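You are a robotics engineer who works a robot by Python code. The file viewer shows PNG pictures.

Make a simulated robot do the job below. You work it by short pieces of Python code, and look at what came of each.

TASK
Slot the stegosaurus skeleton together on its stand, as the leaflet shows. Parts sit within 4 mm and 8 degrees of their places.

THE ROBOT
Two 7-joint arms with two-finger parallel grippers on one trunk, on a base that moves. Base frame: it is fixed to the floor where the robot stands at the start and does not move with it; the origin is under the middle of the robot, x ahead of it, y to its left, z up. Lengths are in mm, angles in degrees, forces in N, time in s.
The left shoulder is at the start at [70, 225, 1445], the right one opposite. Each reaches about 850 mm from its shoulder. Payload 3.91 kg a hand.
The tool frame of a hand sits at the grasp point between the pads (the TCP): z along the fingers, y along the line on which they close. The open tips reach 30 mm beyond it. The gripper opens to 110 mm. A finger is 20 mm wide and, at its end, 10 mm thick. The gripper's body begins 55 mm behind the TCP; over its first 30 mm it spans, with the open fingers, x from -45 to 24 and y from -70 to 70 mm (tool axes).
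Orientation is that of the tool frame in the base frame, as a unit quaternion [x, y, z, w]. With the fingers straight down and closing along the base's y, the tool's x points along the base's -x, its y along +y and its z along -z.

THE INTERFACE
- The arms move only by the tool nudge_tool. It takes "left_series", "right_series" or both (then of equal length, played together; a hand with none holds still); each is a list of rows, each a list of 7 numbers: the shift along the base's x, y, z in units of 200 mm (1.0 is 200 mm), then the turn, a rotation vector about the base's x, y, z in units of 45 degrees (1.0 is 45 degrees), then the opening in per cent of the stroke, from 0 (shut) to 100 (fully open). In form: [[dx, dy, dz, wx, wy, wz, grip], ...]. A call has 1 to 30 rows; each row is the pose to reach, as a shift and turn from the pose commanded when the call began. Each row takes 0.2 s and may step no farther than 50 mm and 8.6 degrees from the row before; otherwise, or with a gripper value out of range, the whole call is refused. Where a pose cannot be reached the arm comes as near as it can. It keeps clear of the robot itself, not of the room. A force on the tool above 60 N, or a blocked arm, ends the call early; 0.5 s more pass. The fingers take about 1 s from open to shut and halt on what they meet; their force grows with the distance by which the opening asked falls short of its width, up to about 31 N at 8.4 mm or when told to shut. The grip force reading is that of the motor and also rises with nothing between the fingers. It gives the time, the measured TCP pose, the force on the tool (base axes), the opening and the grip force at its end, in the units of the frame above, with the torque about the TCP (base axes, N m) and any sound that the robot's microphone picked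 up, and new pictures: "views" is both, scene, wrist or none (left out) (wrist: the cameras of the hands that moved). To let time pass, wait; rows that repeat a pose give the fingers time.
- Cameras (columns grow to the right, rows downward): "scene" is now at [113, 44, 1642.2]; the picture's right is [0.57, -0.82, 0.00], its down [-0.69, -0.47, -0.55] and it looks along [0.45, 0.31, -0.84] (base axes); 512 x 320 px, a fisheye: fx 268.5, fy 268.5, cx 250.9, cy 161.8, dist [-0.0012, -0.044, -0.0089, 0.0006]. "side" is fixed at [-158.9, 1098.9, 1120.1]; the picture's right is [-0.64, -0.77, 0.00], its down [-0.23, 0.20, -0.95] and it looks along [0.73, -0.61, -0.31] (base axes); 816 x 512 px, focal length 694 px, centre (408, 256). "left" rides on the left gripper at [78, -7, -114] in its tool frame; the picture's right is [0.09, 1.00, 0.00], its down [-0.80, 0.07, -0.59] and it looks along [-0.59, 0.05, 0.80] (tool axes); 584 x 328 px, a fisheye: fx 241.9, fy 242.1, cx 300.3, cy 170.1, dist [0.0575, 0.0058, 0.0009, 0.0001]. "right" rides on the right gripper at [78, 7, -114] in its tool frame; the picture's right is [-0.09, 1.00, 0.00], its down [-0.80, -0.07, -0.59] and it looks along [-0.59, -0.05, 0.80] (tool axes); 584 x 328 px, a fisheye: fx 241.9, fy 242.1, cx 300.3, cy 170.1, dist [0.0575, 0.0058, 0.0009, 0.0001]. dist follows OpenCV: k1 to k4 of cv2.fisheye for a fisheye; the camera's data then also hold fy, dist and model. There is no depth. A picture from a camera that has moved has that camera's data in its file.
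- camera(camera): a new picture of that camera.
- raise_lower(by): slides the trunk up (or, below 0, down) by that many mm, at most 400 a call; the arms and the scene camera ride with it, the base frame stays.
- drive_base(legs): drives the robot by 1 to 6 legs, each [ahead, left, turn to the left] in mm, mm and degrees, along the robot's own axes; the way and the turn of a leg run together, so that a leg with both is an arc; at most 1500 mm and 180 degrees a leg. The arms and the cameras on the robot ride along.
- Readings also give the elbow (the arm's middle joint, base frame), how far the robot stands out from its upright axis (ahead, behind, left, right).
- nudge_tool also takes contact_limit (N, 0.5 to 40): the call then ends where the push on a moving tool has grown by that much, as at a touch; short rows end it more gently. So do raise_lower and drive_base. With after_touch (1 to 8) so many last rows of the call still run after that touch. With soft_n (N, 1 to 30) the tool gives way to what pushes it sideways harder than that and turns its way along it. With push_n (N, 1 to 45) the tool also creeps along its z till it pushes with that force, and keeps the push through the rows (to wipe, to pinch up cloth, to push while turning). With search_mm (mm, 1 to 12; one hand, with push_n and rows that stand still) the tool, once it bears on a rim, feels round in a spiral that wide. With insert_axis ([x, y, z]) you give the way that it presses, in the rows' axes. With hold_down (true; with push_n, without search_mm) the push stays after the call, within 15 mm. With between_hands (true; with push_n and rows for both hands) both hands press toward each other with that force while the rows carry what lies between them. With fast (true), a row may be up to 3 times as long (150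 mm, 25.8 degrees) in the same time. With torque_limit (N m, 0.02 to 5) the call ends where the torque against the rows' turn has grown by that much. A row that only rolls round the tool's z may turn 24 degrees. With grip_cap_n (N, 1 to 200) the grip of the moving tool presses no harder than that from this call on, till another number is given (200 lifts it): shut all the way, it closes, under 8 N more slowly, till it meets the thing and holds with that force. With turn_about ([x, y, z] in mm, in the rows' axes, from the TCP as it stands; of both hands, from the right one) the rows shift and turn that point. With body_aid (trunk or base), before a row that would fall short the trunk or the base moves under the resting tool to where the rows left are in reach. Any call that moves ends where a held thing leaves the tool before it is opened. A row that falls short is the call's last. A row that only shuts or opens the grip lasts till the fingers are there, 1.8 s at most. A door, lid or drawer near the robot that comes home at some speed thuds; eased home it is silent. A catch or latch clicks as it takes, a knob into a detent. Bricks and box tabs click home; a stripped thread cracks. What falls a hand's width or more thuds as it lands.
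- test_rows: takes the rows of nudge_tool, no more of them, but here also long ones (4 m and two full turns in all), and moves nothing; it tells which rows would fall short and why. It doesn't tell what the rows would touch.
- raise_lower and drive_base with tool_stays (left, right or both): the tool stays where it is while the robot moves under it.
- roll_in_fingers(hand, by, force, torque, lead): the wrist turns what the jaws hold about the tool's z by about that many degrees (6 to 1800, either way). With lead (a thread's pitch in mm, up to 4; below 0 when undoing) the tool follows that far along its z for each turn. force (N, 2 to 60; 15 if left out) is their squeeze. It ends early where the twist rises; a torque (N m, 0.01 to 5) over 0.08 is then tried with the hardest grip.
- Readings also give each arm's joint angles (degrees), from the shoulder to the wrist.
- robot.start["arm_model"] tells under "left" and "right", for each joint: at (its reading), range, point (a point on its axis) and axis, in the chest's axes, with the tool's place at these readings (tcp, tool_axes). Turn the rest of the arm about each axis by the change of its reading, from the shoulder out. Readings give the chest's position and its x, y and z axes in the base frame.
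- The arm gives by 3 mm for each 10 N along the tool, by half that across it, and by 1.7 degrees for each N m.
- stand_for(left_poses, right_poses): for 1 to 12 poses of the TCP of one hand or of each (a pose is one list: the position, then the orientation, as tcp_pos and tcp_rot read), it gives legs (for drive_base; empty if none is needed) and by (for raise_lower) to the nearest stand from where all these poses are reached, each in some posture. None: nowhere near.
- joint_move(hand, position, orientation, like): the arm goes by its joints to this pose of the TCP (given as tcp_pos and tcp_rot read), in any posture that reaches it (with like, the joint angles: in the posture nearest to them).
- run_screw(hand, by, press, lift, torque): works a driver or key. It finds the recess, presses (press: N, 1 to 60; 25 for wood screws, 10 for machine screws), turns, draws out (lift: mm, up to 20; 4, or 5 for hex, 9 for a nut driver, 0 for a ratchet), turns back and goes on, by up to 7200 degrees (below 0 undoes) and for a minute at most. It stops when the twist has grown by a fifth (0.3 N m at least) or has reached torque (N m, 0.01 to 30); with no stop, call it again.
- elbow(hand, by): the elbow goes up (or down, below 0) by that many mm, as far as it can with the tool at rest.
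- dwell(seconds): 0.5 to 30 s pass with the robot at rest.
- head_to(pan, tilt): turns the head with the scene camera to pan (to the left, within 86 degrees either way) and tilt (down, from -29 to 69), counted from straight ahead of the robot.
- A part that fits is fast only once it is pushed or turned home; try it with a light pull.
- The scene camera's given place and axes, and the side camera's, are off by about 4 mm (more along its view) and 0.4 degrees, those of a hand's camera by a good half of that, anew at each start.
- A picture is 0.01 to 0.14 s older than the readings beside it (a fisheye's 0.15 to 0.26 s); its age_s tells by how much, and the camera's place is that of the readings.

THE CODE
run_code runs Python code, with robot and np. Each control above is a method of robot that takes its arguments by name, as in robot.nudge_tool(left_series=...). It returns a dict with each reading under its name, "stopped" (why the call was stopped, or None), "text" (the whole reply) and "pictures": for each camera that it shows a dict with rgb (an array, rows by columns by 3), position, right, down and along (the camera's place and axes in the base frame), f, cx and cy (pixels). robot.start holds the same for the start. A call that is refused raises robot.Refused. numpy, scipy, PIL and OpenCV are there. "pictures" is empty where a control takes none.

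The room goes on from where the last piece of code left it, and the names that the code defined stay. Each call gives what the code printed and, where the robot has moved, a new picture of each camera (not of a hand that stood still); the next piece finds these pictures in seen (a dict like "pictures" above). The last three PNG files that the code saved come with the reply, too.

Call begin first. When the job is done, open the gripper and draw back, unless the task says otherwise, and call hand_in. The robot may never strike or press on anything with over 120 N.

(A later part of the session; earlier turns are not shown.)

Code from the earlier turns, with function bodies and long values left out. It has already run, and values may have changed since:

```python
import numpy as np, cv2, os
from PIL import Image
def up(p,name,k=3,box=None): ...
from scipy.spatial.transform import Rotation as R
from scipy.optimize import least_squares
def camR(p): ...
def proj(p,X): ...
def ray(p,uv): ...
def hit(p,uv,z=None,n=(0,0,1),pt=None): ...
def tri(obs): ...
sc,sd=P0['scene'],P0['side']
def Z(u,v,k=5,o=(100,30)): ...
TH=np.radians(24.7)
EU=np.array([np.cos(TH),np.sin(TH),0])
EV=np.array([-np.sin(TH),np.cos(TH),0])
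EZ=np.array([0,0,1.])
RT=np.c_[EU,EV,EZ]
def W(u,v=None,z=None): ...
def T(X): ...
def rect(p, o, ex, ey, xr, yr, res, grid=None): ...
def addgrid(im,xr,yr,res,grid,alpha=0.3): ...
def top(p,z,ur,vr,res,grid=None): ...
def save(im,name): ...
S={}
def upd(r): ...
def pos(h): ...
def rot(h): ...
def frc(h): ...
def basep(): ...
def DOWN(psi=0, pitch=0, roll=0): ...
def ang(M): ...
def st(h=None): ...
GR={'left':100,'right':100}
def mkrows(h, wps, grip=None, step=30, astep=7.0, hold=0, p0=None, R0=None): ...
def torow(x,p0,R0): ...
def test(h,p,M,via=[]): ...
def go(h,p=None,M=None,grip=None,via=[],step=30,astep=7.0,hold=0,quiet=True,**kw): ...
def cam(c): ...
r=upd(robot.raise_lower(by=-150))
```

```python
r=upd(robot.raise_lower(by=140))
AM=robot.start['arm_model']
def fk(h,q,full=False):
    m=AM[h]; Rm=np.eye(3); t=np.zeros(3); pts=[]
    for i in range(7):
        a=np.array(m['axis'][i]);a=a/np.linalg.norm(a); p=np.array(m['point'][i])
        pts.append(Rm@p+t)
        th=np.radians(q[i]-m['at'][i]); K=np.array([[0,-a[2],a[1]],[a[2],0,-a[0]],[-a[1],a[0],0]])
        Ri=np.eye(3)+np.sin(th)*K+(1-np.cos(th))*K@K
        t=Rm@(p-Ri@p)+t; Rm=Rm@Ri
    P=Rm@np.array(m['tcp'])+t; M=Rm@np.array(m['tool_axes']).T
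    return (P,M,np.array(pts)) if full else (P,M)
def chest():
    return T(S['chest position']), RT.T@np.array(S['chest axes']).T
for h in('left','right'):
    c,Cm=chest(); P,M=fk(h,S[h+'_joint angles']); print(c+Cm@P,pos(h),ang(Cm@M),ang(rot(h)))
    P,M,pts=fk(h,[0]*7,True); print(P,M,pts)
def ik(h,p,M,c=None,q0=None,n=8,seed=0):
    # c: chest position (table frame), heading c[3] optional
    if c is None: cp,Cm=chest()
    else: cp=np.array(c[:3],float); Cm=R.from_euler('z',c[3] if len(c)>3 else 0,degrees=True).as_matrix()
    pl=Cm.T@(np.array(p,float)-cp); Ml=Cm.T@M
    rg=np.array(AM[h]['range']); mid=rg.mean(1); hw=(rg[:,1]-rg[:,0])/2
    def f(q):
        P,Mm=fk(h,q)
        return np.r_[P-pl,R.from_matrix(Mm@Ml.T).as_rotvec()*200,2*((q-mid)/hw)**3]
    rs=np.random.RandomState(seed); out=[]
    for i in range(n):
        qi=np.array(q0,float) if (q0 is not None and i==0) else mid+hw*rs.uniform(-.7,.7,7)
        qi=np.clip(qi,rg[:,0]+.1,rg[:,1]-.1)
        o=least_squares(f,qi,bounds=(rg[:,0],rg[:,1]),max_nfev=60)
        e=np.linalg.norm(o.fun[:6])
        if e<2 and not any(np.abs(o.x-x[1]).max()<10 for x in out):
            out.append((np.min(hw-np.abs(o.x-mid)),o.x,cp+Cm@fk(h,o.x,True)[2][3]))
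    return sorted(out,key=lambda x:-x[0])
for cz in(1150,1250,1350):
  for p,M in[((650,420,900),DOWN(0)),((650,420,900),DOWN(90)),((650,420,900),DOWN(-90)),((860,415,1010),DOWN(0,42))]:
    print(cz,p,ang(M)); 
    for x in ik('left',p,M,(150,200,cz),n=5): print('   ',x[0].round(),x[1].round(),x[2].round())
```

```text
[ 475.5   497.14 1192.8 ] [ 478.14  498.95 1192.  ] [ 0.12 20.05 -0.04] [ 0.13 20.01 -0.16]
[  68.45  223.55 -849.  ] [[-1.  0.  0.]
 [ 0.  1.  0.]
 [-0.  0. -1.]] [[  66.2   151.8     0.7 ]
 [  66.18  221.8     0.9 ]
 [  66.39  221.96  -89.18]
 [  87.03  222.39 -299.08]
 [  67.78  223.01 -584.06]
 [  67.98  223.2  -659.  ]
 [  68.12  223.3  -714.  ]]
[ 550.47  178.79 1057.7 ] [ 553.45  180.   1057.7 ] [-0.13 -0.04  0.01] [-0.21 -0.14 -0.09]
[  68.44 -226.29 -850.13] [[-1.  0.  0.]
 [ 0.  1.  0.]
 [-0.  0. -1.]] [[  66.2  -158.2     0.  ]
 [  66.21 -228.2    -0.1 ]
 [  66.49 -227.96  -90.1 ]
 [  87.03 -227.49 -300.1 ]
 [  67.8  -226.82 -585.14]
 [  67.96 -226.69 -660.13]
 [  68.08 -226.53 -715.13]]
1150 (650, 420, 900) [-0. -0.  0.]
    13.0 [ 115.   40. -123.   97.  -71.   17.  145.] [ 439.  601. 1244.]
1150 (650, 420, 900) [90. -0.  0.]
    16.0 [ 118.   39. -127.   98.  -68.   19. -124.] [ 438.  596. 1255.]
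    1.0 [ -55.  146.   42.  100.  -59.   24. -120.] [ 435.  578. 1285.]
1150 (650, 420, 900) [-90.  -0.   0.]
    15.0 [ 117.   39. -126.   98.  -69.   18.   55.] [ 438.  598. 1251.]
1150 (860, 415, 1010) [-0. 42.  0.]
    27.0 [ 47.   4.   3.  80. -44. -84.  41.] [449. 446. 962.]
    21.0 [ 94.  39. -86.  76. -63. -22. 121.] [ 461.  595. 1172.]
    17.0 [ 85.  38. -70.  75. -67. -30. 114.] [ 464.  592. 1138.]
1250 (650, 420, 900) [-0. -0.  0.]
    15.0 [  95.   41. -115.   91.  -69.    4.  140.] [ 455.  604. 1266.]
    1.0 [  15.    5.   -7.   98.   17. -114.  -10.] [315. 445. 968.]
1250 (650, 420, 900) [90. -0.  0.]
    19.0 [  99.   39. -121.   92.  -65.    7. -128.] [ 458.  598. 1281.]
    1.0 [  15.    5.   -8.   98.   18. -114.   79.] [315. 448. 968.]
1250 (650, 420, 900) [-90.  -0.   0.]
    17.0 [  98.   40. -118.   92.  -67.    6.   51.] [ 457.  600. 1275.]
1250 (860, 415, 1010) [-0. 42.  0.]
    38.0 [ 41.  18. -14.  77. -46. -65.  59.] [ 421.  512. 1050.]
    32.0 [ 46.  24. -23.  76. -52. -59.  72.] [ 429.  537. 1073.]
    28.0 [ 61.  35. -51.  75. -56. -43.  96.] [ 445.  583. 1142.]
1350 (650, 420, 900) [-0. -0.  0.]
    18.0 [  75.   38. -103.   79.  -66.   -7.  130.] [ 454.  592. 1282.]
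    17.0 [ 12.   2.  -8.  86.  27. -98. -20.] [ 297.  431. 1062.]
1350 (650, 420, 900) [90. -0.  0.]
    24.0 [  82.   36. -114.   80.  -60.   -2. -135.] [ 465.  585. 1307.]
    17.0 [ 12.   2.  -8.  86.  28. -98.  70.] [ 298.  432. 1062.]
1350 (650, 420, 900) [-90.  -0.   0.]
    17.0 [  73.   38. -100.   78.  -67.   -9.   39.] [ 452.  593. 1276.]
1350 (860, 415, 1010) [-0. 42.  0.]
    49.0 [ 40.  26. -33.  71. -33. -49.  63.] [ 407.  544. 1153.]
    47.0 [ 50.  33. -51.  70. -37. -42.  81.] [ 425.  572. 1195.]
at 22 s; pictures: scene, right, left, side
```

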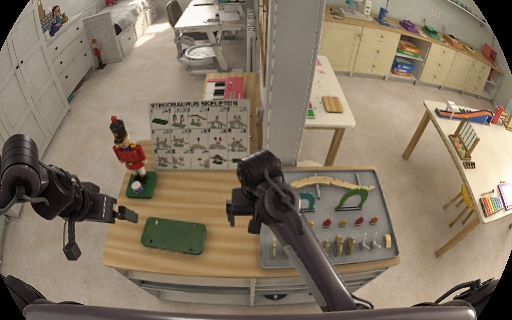

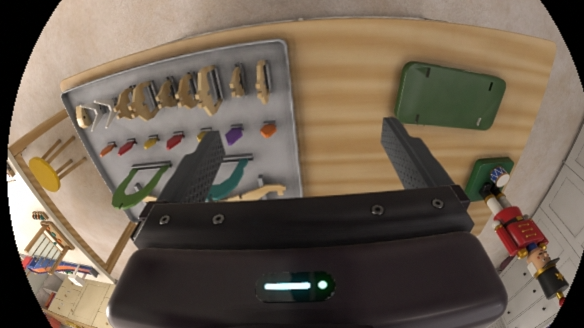

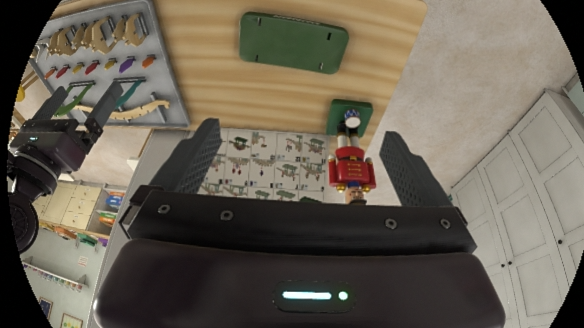

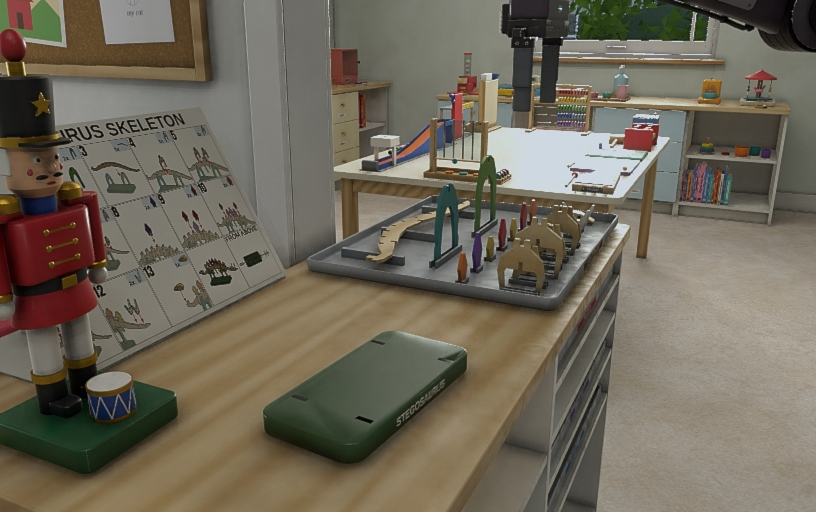

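```python
def jm(h,p,M,like=None):
    kw=dict(hand=h,position=list(W(p)),orientation=list(R.from_matrix(RT@M).as_quat()))
    if like is not None: kw['like']=[float(x) for x in like]
    r=upd(robot.joint_move(**kw)); 
    if r['stopped']: print('STOPPED',r['stopped'])
    return r
class Short(Exception): pass
def go(h,p=None,M=None,grip=None,via=[],step=30,astep=7.0,hold=0,ok=False,**kw):
    rows=mkrows(h,list(via)+[(p,M)],grip,step,astep,hold)
    if grip is not None: GR[h]=grip
    p0,R0=pos(h),rot(h)
    while rows:
        ch,rows=rows[:30],rows[30:]
        r=upd(robot.nudge_tool(**{h+'_series':[torow(x,p0,R0) for x in ch]},**kw))
        extra=[l for l in r['text'].split('\n') if not any(l.startswith(k) for k in('t:','left_','right_','trunk travel','robot x','stands out','chest','head pan','left joints allow','right joints allow'))]
        if extra: print('  >',extra)
        if r['stopped']:
            if ok: print('stopped:',r['stopped']); break
            st(h); raise Short(r['stopped'])
        if any('out of reach' in l for l in extra) and not ok: st(h); raise Short('reach')
        p0,R0=ch[-1][0],ch[-1][1]
    return r
a=ik('right',(560,-100,1100),DOWN(0)); print(a)
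b=ik('left',(660,450,1170),DOWN(0,42)); print(b)
```

```text
[(np.float64(11.950542093816722), array([  99.7 ,   60.16, -115.75,  106.46,  -72.05,   -0.24,  134.99]), array([ 354.58, -277.99, 1452.9 ])), (np.float64(9.689795140312583), array([-56.31, 132.81,  29.66, 109.56, -51.09,  10.37, 143.76]), array([ 376.13, -240.23, 1536.25]))]
[(np.float64(25.808342135975494), array([ 54.59,  66.62, -61.49, 118.19, -55.96, -41.72, 120.68]), array([ 309.5 ,  691.9 , 1363.44])), (np.float64(20.716588088703446), array([  5.6 ,  -2.28,  15.46, 119.08, -46.93, -80.13,  32.82]), array([ 241.28,  417.15, 1137.31])), (np.float64(19.028241477921853), array([  3.66,  -3.97,  13.29, 120.22, -32.22, -80.53,  19.14]), array([ 231.37,  407.62, 1136.23])), (np.float64(18.93490915111589), array([ 28.14,  55.82, -28.2 , 117.12, -65.07, -49.12, 110.49]), array([ 292.44,  666.43, 1286.8 ]))]
at 22 s; pictures: none, as the robot has not moved
```

```python
r=jm('right',(580,-80,1080),DOWN(0,15),like=[75,50,-100,100,-65,-10,130]); st('right')
r=jm('left',(660,450,1170),DOWN(0,42),like=[50,55,-60,110,-56,-42,110]); st('left')
print(test('left',(820,415,1060),DOWN(0,42)))
```

```text
right pos [ 579.17  -79.49 1080.4 ] ang [ 0.12 14.63  0.19] F [-0.81  0.15  0.  ] grip 110.2 0.1 q [74.5, 65.9, -91.7, 112.1, -66.1, -21.9, 131.4] elb [ 321.31 -291.21 1402.8 ]
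base [120.61 195.93  -0.2 ] chest z 1438.0 stopped None
left pos [ 660.21  449.44 1170.  ] ang [ 0.15 41.99 -0.01] F [-0.45 -0.01 -0.4 ] grip 110.1 0.1 q [45.5, 65.2, -51.9, 118.6, -56.9, -44.0, 117.9] elb [ 303.08  689.1  1349.8 ]
base [120.61 195.93  -0.2 ] chest z 1438.8 stopped None
every row is in reach
at 29 s; pictures: scene, right, left, side
```

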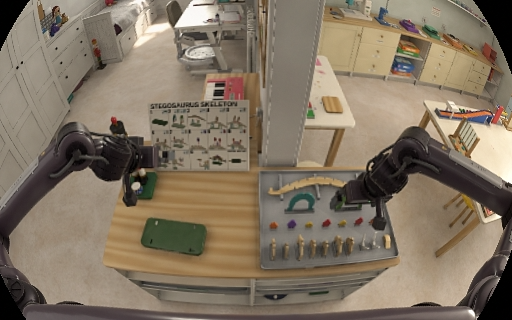

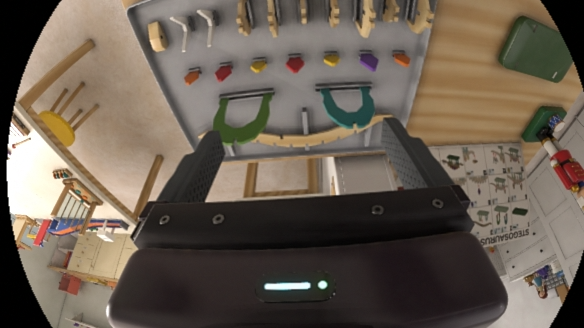

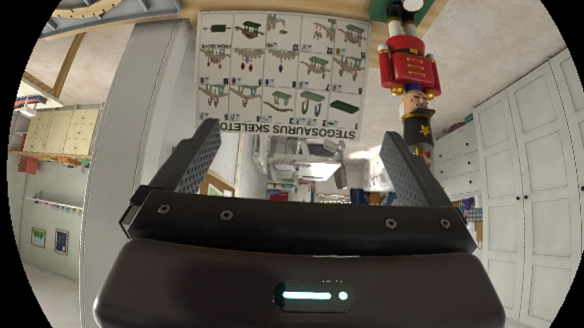

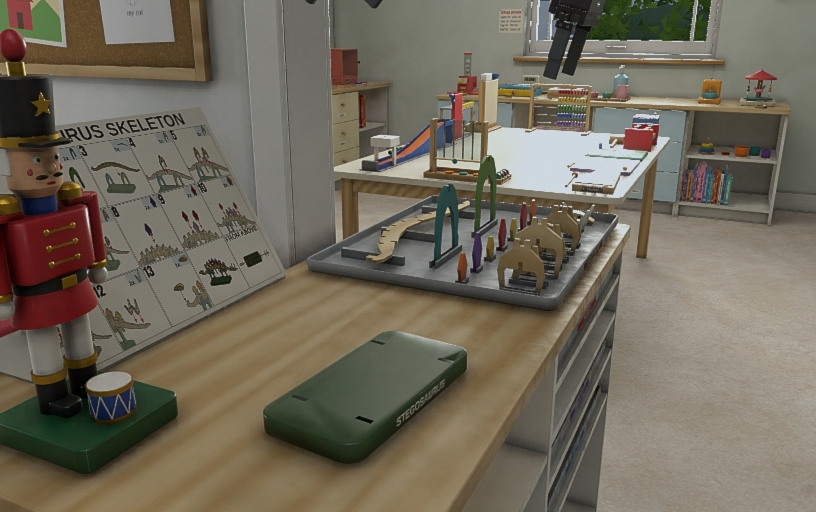

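```python
r=upd(robot.raise_lower(by=-130,tool_stays='both')); st()
print(test('left',(885,420,970),DOWN(0,50)))
r=go('left',(885,420,970),DOWN(0,50)); st('left')
L1=cam('left')
LO=W(948,0,750); LY=W(140,0,262); LY/=np.linalg.norm(LY)
save(rect(L1,LO,EV,LY,(660,180),(320,-10),0.33),'a.png')
```

```text
left pos [ 660.86  451.34 1170.6 ] ang [ 0.05 42.    0.03] F [-0.37  0.39 -0.3 ] grip 110.1 0.0 q [72.8, 63.3, -54.9, 120.5, -84.0, -30.4, 137.8] elb [ 336.36  683.92 1278.3 ]
right pos [ 580.82  -80.47 1080.6 ] ang [-0.12 14.72  0.09] F [ 0.37 -0.39 -0.4 ] grip 110.2 0.0 q [94.6, 67.7, -89.5, 118.9, -83.8, -7.7, 140.6] elb [ 319.4  -295.61 1322.5 ]
base [120.61 195.93  -0.2 ] chest z 1312.0 stopped None
every row is in reach
left pos [883.23 418.85 970.8 ] ang [ 0.   49.77  0.  ] F [ 1.22 -0.45  0.2 ] grip 110.1 0.0 q [63.6, 33.1, -75.7, 61.8, -24.4, -30.3, 90.2] elb [ 430.21  569.43 1199.4 ]
base [120.61 195.93  -0.2 ] chest z 1309.1 stopped None
at 34 s; pictures: scene, left, side, a.png
```

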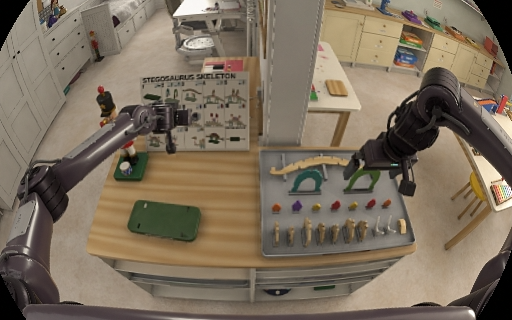

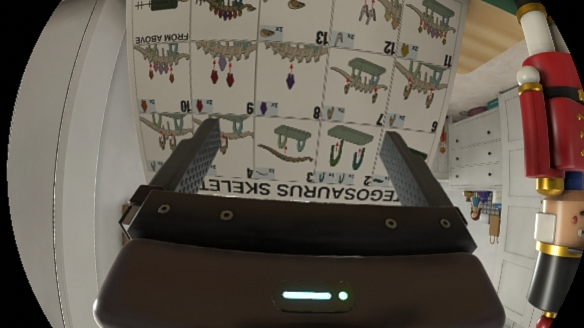

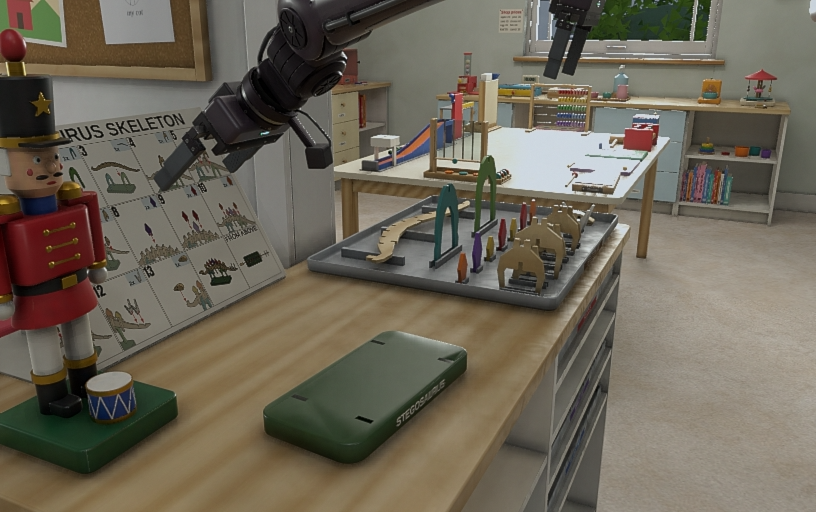

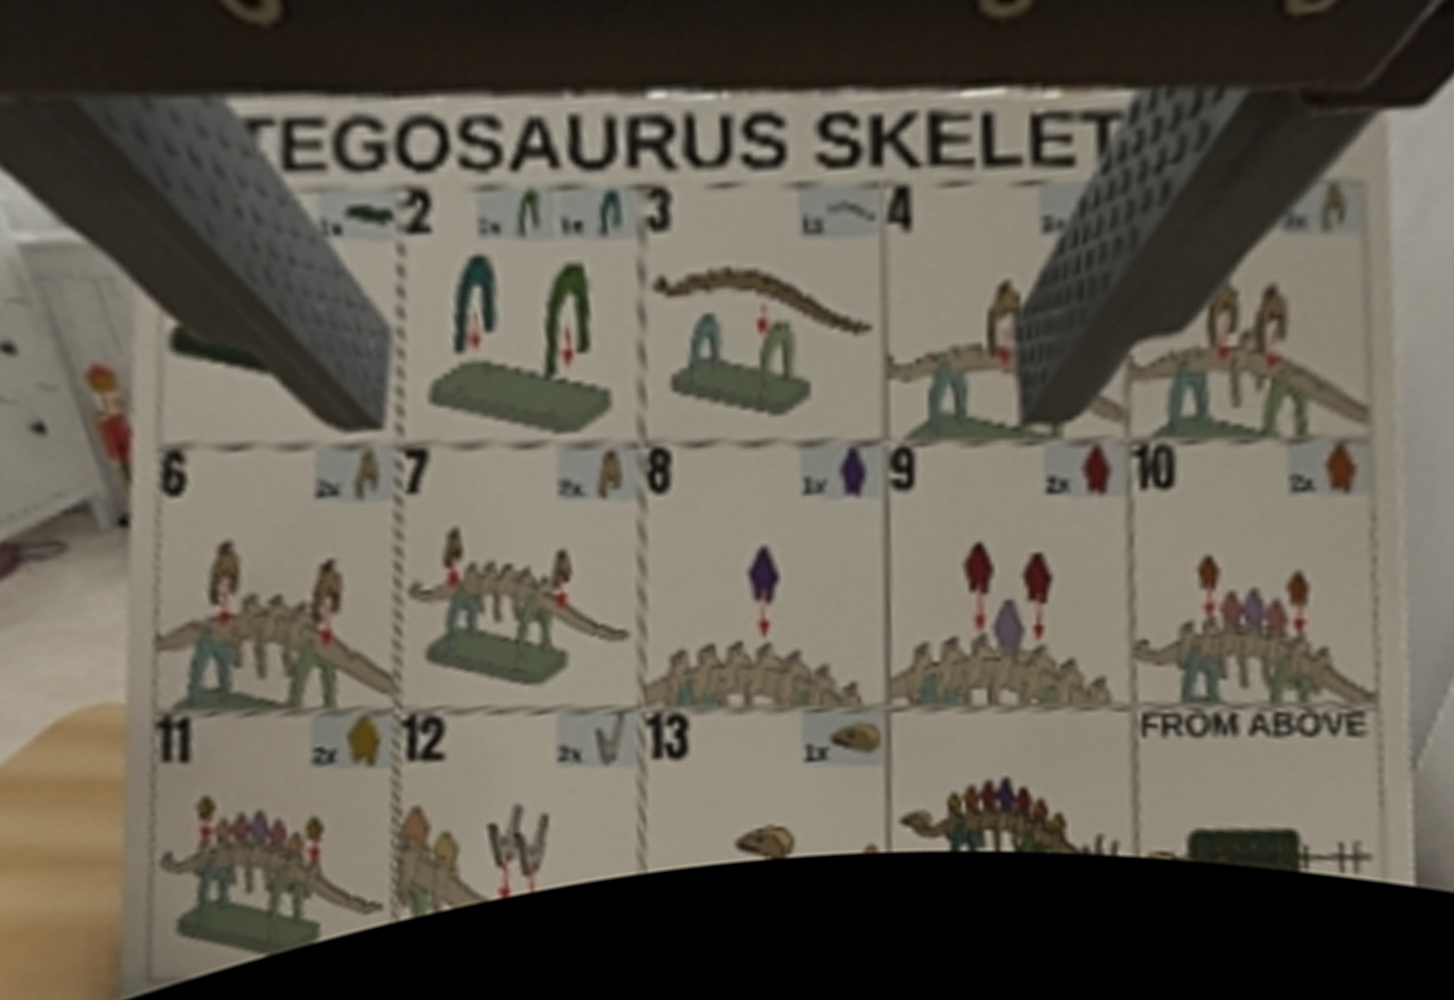

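```python
print(test('left',(905,440,850),DOWN(0,50)))
r=go('left',(905,440,850),DOWN(0,50)); L2=cam('left')
r=go('left',(905,310,850),DOWN(0,50)); L3=cam('left')
r=go('left',(900,460,1020),DOWN(15,55),via=[((880,400,950),DOWN(0,50))]); L4=cam('left')
save(rect(L2,LO,EV,LY,(640,360),(190,-5),0.2),'a.png')
save(rect(L3,LO,EV,LY,(470,190),(190,-5),0.2),'b.png')
save(rect(L4,LO,EV,LY,(660,280),(310,130),0.27),'c.png'); st('left')
```

```text
every row is in reach
  > ['left hand out of reach, approached as far as the arm can: row 5 (row 5: the arm is stretched; short by 26.0 mm and 0.0 degrees)']
left pos [905.51 335.18 850.  ] ang [-0.06 50.16  0.07] F [ 0.12 -0.94 -0.2 ] grip 110.1 0.0 q [54.9, -5.0, -31.7, 9.3, 2.0, -15.8, 31.5] elb [ 445.77  384.07 1153.  ]
base [120.61 195.93  -0.2 ] chest z 1309.0 stopped None
Traceback (most recent call last):
  File "code11", line 4, in <module>
    r=go('left',(905,310,850),DOWN(0,50)); L3=cam('left')
  File "code8", line 21, in go
    if any('out of reach' in l for l in extra) and not ok: st(h); raise Short('reach')
                                                                  ^^^^^^^^^^^^^^^^^^^^
Short: reach
at 39 s; pictures: scene, left, side
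```

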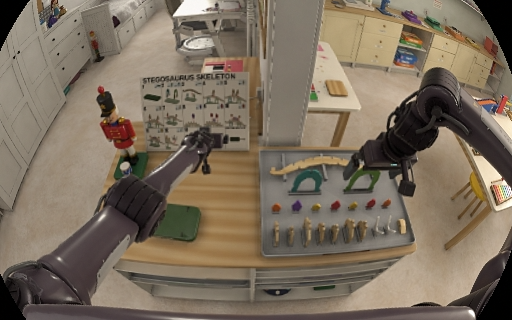

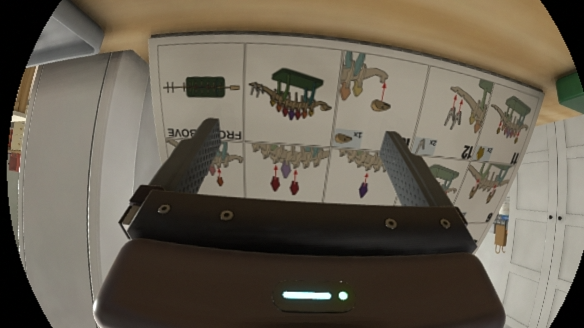

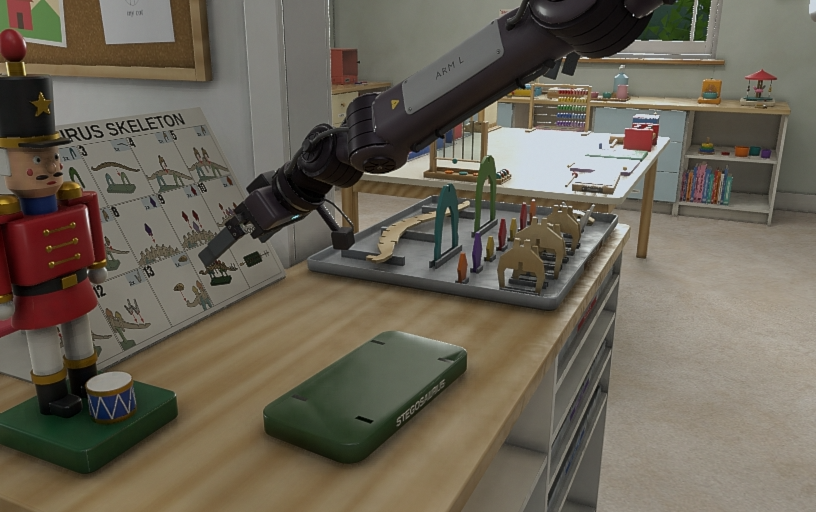

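```python
L3=cam('left')
r=go('left',(880,460,1020),DOWN(15,55),via=[((870,400,950),DOWN(0,50))]); L4=cam('left')
save(rect(L2,LO,EV,LY,(640,360),(190,-5),0.2),'a.png')
save(rect(L3,LO,EV,LY,(470,190),(190,-5),0.2),'b.png')
save(rect(L4,LO,EV,LY,(660,280),(310,130),0.27),'c.png'); st('left')
```

```text
left pos [ 876.42  461.72 1022.3 ] ang [15.04 54.8  -0.06] F [-1.6  -0.37  0.5 ] grip 110.1 0.1 q [37.0, 21.1, -27.6, 72.4, 1.0, -53.9, 40.6] elb [ 375.86  520.68 1094.1 ]
base [120.61 195.93  -0.2 ] chest z 1310.1 stopped None
at 41 s; pictures: scene, left, side, a.png, b.png, c.png
```

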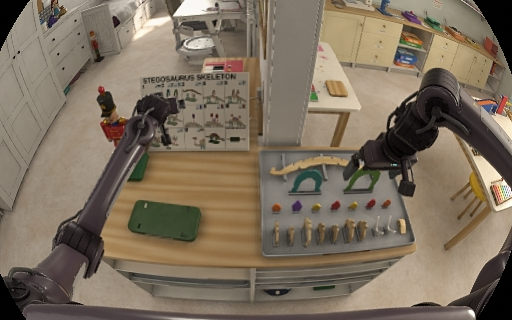

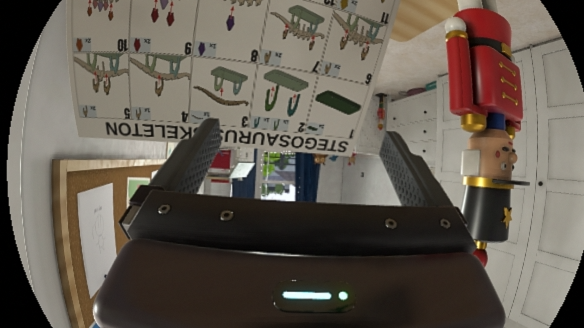

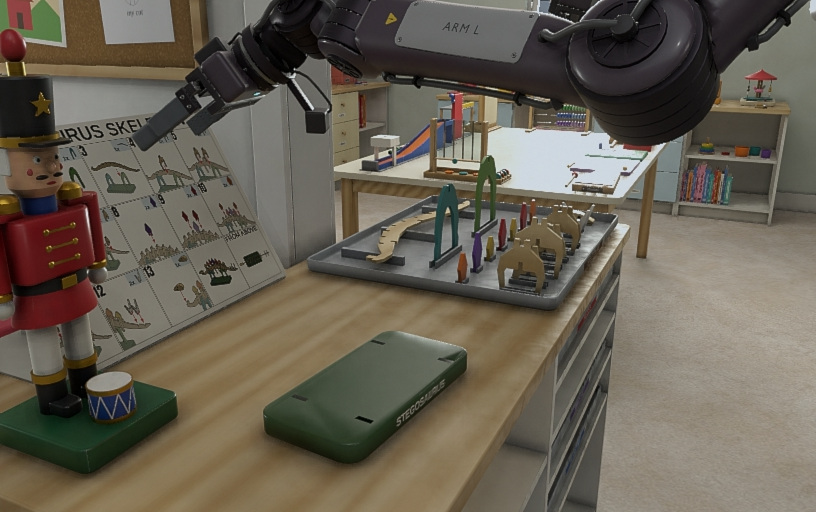

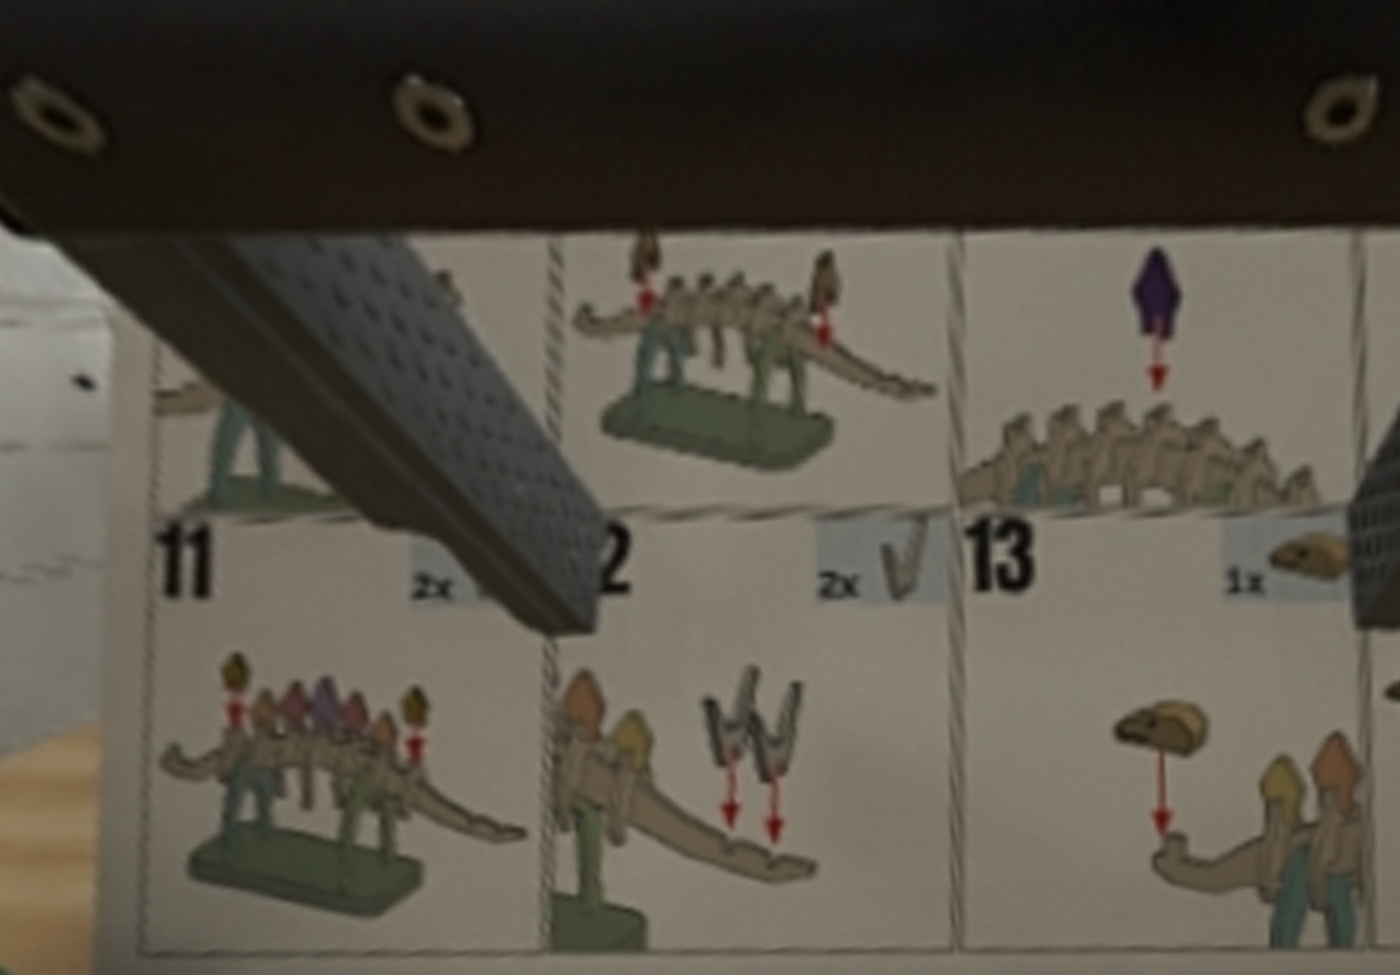

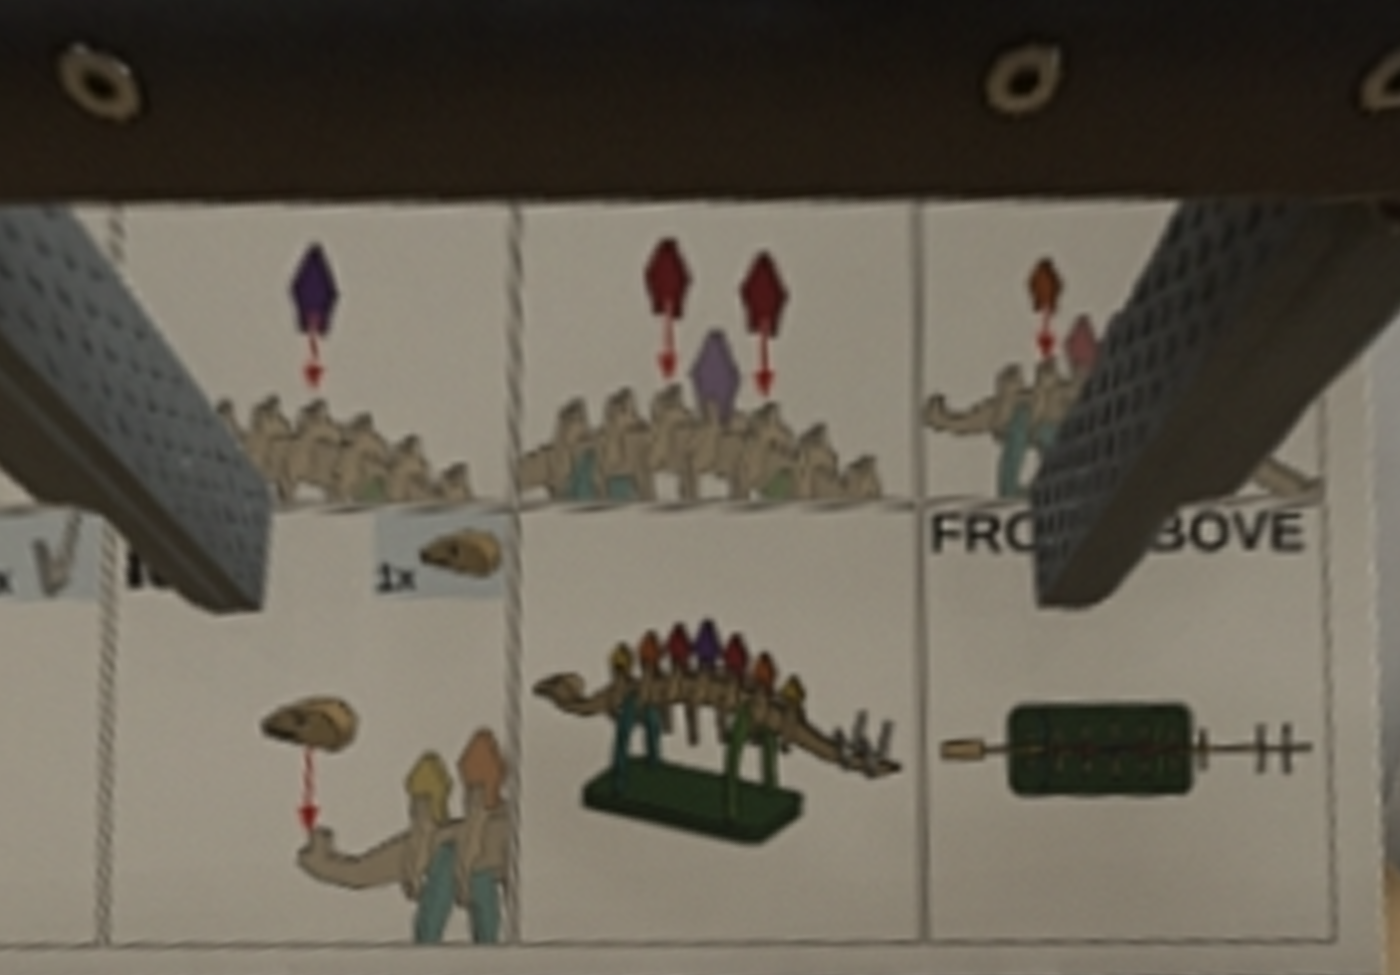

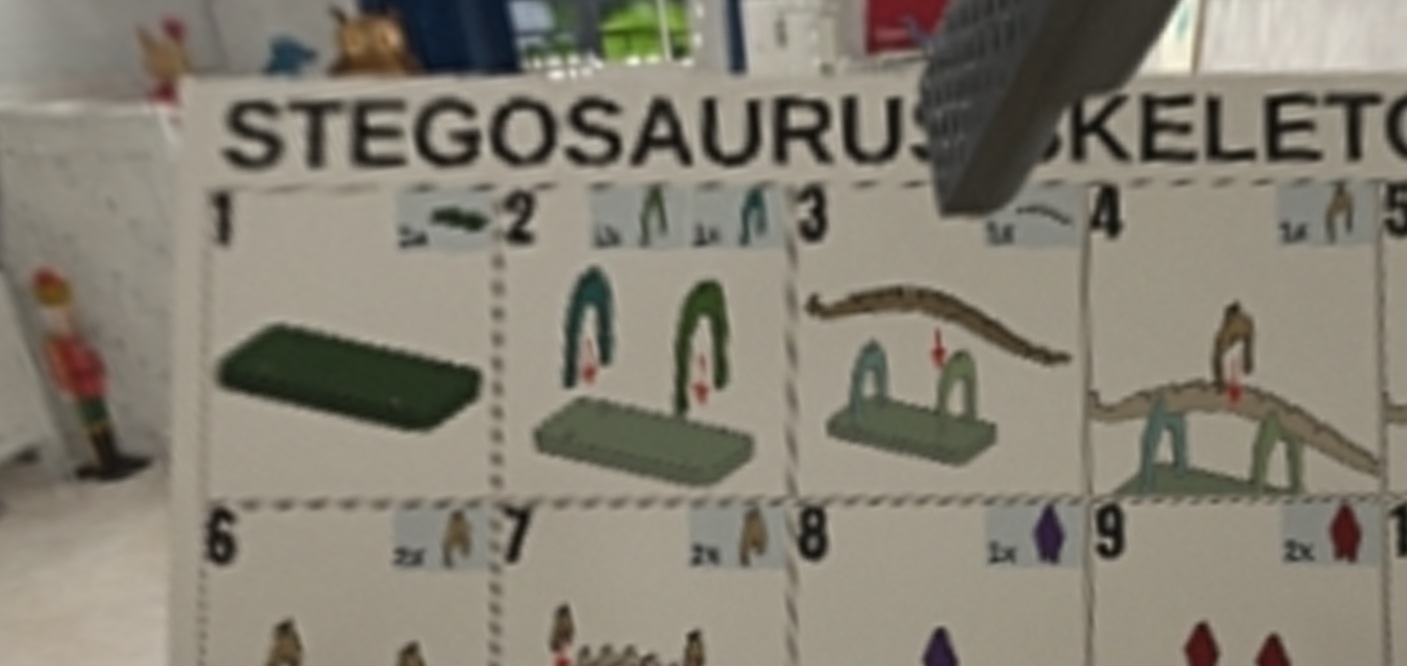

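```python
r=go('left',(720,470,1020),DOWN(0,25))
r=upd(robot.raise_lower(by=60,tool_stays='both'))
print(ik('left',(650,490,880),DOWN(0)))
r=upd(robot.elbow(hand='left',by=250)); st('left')
print(test('left',(650,490,880),DOWN(0)))
```

```text
[(np.float64(25.501476899989527), array([ 18.84,   5.11,  14.16,  70.16, -42.39, -89.5 ,  27.55]), array([ 308.33,  451.65, 1092.52])), (np.float64(20.31631362781362), array([ 67.07,  39.81, -95.8 ,  63.96, -63.68,  -6.72, 113.65]), array([ 417.54,  595.89, 1272.21]))]
left pos [ 719.32  467.16 1019.1 ] ang [-0.13 25.03 -0.13] F [-0.29  0.57  0.4 ] grip 110.1 0.1 q [63.6, 51.8, -72.8, 88.1, -61.5, -27.9, 114.2] elb [ 373.07  648.87 1288.9 ]
base [120.61 195.93  -0.2 ] chest z 1371.7 stopped None
every row is in reach
at 47 s; pictures: scene, left, side
```

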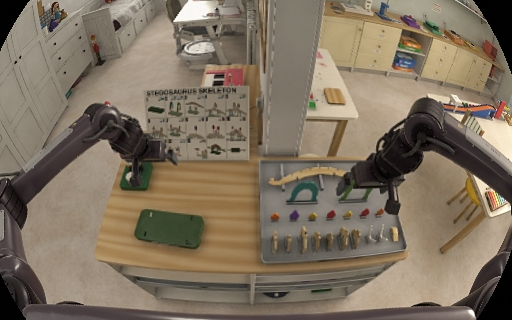

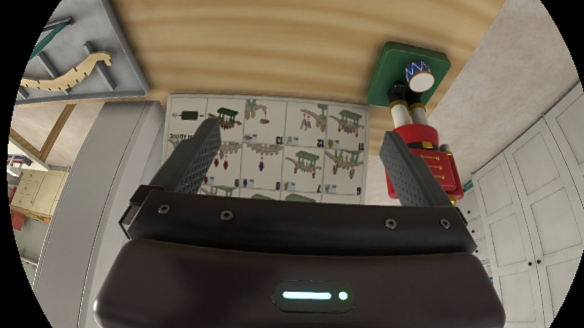

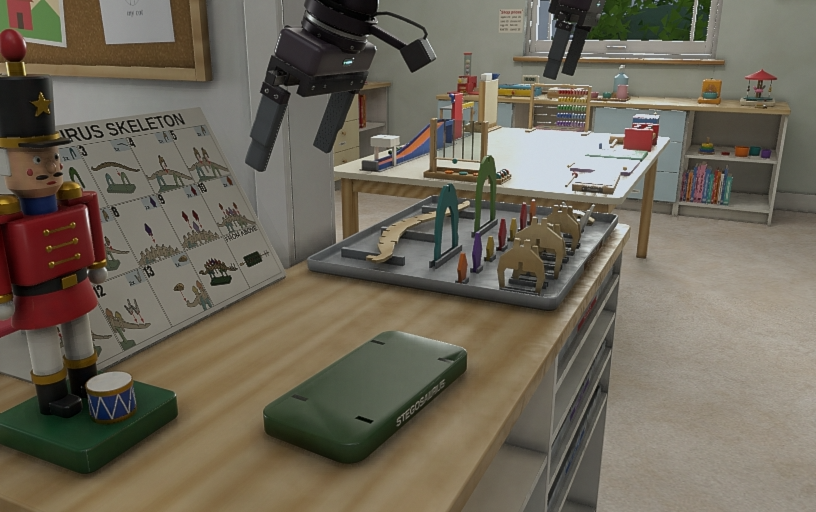

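```python
VIEWS=[]
def snap(h,tag=''):
    r=robot.camera(camera=h); p=r['pictures'][h]; p=dict(p); p['hand']=h; p['tag']=tag
    p['tcp']=pos(h); p['R']=rot(h); p['base']=basep()
    VIEWS.append(p); return p
poses=[((650,490,900),(0,0)),((650,490,830),(0,0)),((640,560,820),(40,0)),((640,420,820),(-40,0)),((640,490,880),(-80,0)),((640,420,850),(0,10)),((640,490,880),(35,-10))]
for p,a in poses:
    t=test('left',p,DOWN(*a))
    if 'every row' not in t: print(p,a,t); continue
    go('left',p,DOWN(*a)); robot.dwell(seconds=0.5); v=snap('left','stand'); print(len(VIEWS)-1,p,pos('left'),ang(rot('left')),S['left_joint angles'])
def mosaic(ims,nc):
    h=max(i.shape[0] for i in ims);w=max(i.shape[1] for i in ims)
    nr=(len(ims)+nc-1)//nc; m=np.zeros((nr*h,nc*w,3),np.uint8)
    for k,i in enumerate(ims): m[k//nc*h:k//nc*h+i.shape[0],k%nc*w:k%nc*w+i.shape[1]]=i
    return m
save(mosaic([top(v,772,(560,730),(350,630),0.55,50) for v in VIEWS],3),'a.png')
```

```text
0 (650, 490, 900) [648.56 491.12 901.7 ] [-0.21  0.09 -0.14] [60.3, 42.2, -79.1, 67.0, -71.9, -15.8, 110.1]
1 (650, 490, 830) [651.9  489.04 827.4 ] [ 0.48 -0.15  0.39] [55.4, 34.3, -81.6, 52.4, -62.8, -14.9, 103.0]
2 (640, 560, 820) [638.68 562.26 822.2 ] [39.72 -0.    0.  ] [49.9, 40.1, -72.3, 49.3, -62.3, -15.6, 130.4]
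3 (640, 420, 820) [640.09 417.42 819.7 ] [-40.33  -0.21  -0.14] [58.9, 28.9, -91.9, 56.7, -60.5, -12.9, 74.7]
4 (640, 490, 880) [641.16 491.77 880.2 ] [-79.88   0.15  -0.05] [69.6, 41.7, -100.7, 68.7, -61.6, -5.4, 37.4]
5 (640, 420, 850) [638.53 420.01 850.9 ] [ 0.01 10.13  0.13] [53.5, 39.3, -83.4, 74.7, -55.0, -26.3, 115.0]
6 (640, 490, 880) [640.57 489.07 878.7 ] [ 35.28 -10.07  -0.01] [56.8, 35.1, -71.9, 50.5, -77.6, -11.7, 135.0]
at 64 s; pictures: scene, left, side, a.png
```

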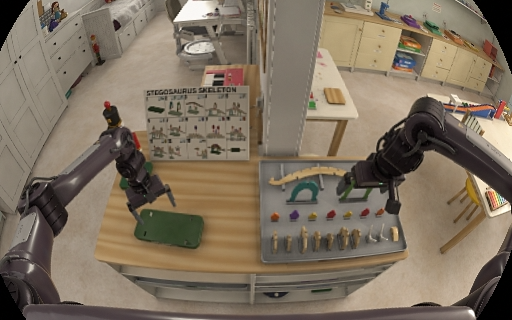

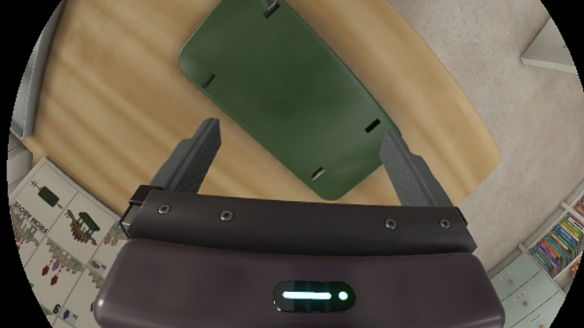

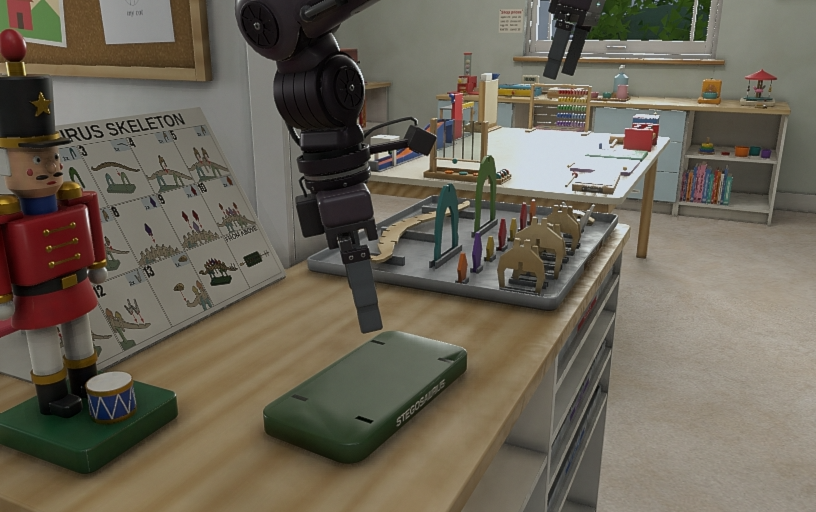

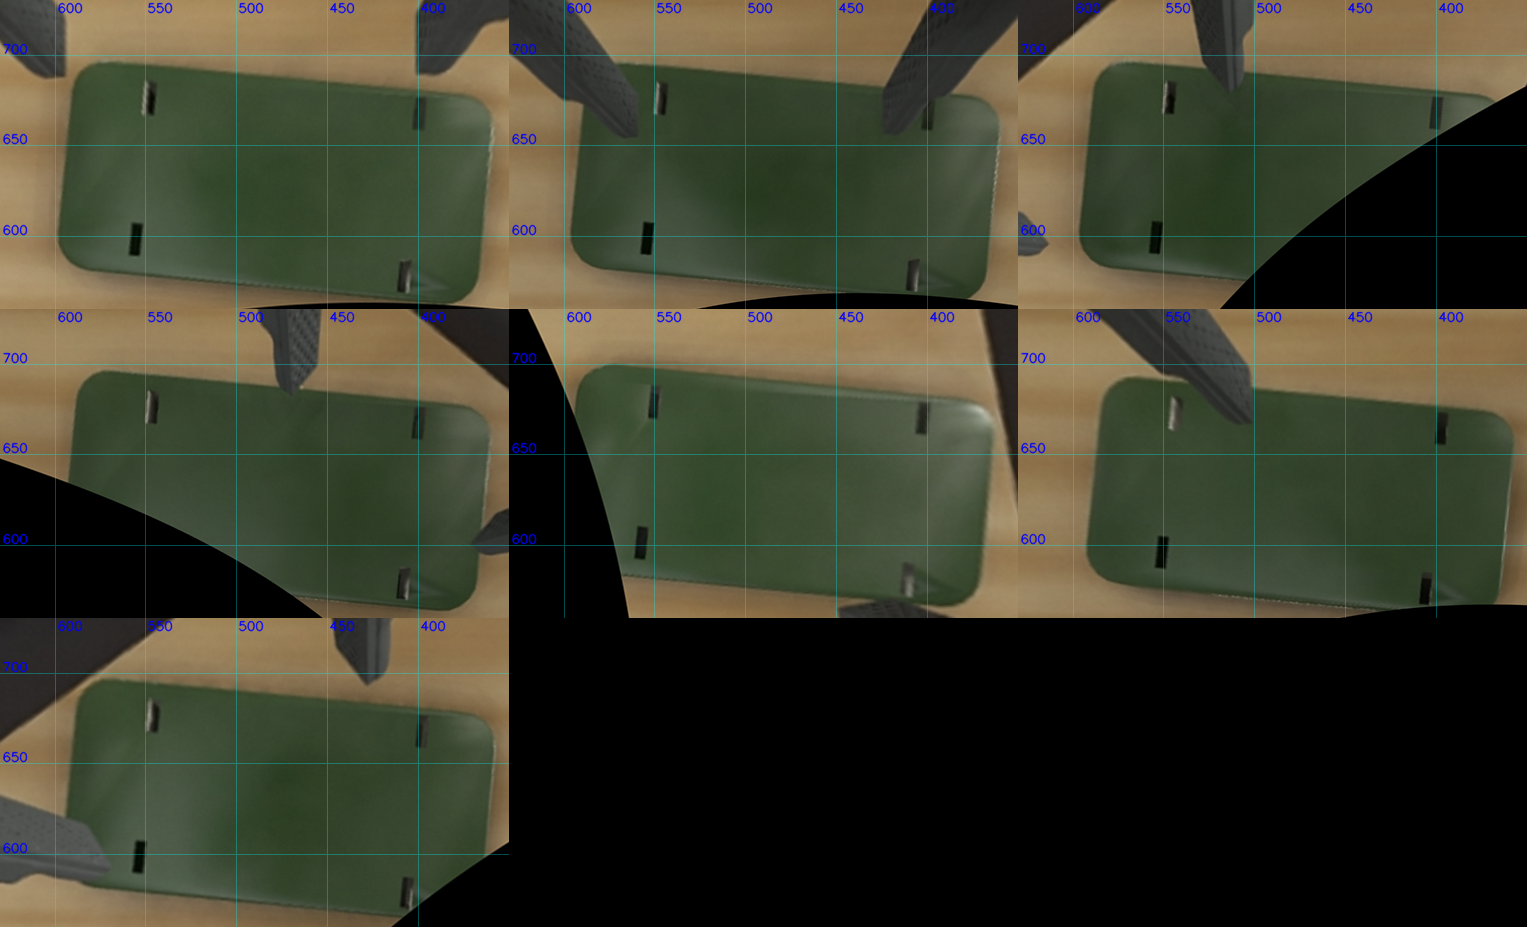

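```python
SL=[(676,547),(599,555),(668,399),(578,407)]
def slotfit(v,c,z=772,res=0.2,h=16):
    im=top(v,z,(c[0]-h,c[0]+h),(c[1]-h,c[1]+h),res).astype(float)
    n=im.shape[0]; uu=c[0]+h-res*np.arange(n); vv=c[1]+h-res*np.arange(im.shape[1]); V,U=np.meshgrid(vv,uu)
    g=im[...,1]-0.5*(im[...,0]+im[...,2])
    bg=np.median(im.reshape(-1,3),0)
    d=np.linalg.norm(im-bg,axis=2)/np.linalg.norm(bg)
    f=np.clip(1-g/np.median(g),0,1)
    return im,f,U,V
ims=[]
for v in VIEWS:
    for c in SL:
        im,f,U,V=slotfit(v,c); ims.append(np.clip(im*1.8,0,255).astype(np.uint8)); ims.append(np.repeat((f*255).astype(np.uint8)[...,None],3,2))
save(mosaic(ims,8),'a.png')
```

```text
code15:8: RuntimeWarning: invalid value encountered in divide
  d=np.linalg.norm(im-bg,axis=2)/np.linalg.norm(bg)
code15:9: RuntimeWarning: invalid value encountered in divide
  f=np.clip(1-g/np.median(g),0,1)
code15:14: RuntimeWarning: invalid value encountered in cast
  im,f,U,V=slotfit(v,c); ims.append(np.clip(im*1.8,0,255).astype(np.uint8)); ims.append(np.repeat((f*255).astype(np.uint8)[...,None],3,2))
code15:8: RuntimeWarning: divide by zero encountered in divide
  d=np.linalg.norm(im-bg,axis=2)/np.linalg.norm(bg)
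code15:9: RuntimeWarning: divide by zero encountered in divide
  f=np.clip(1-g/np.median(g),0,1)
at 64 s; pictures: a.png
```

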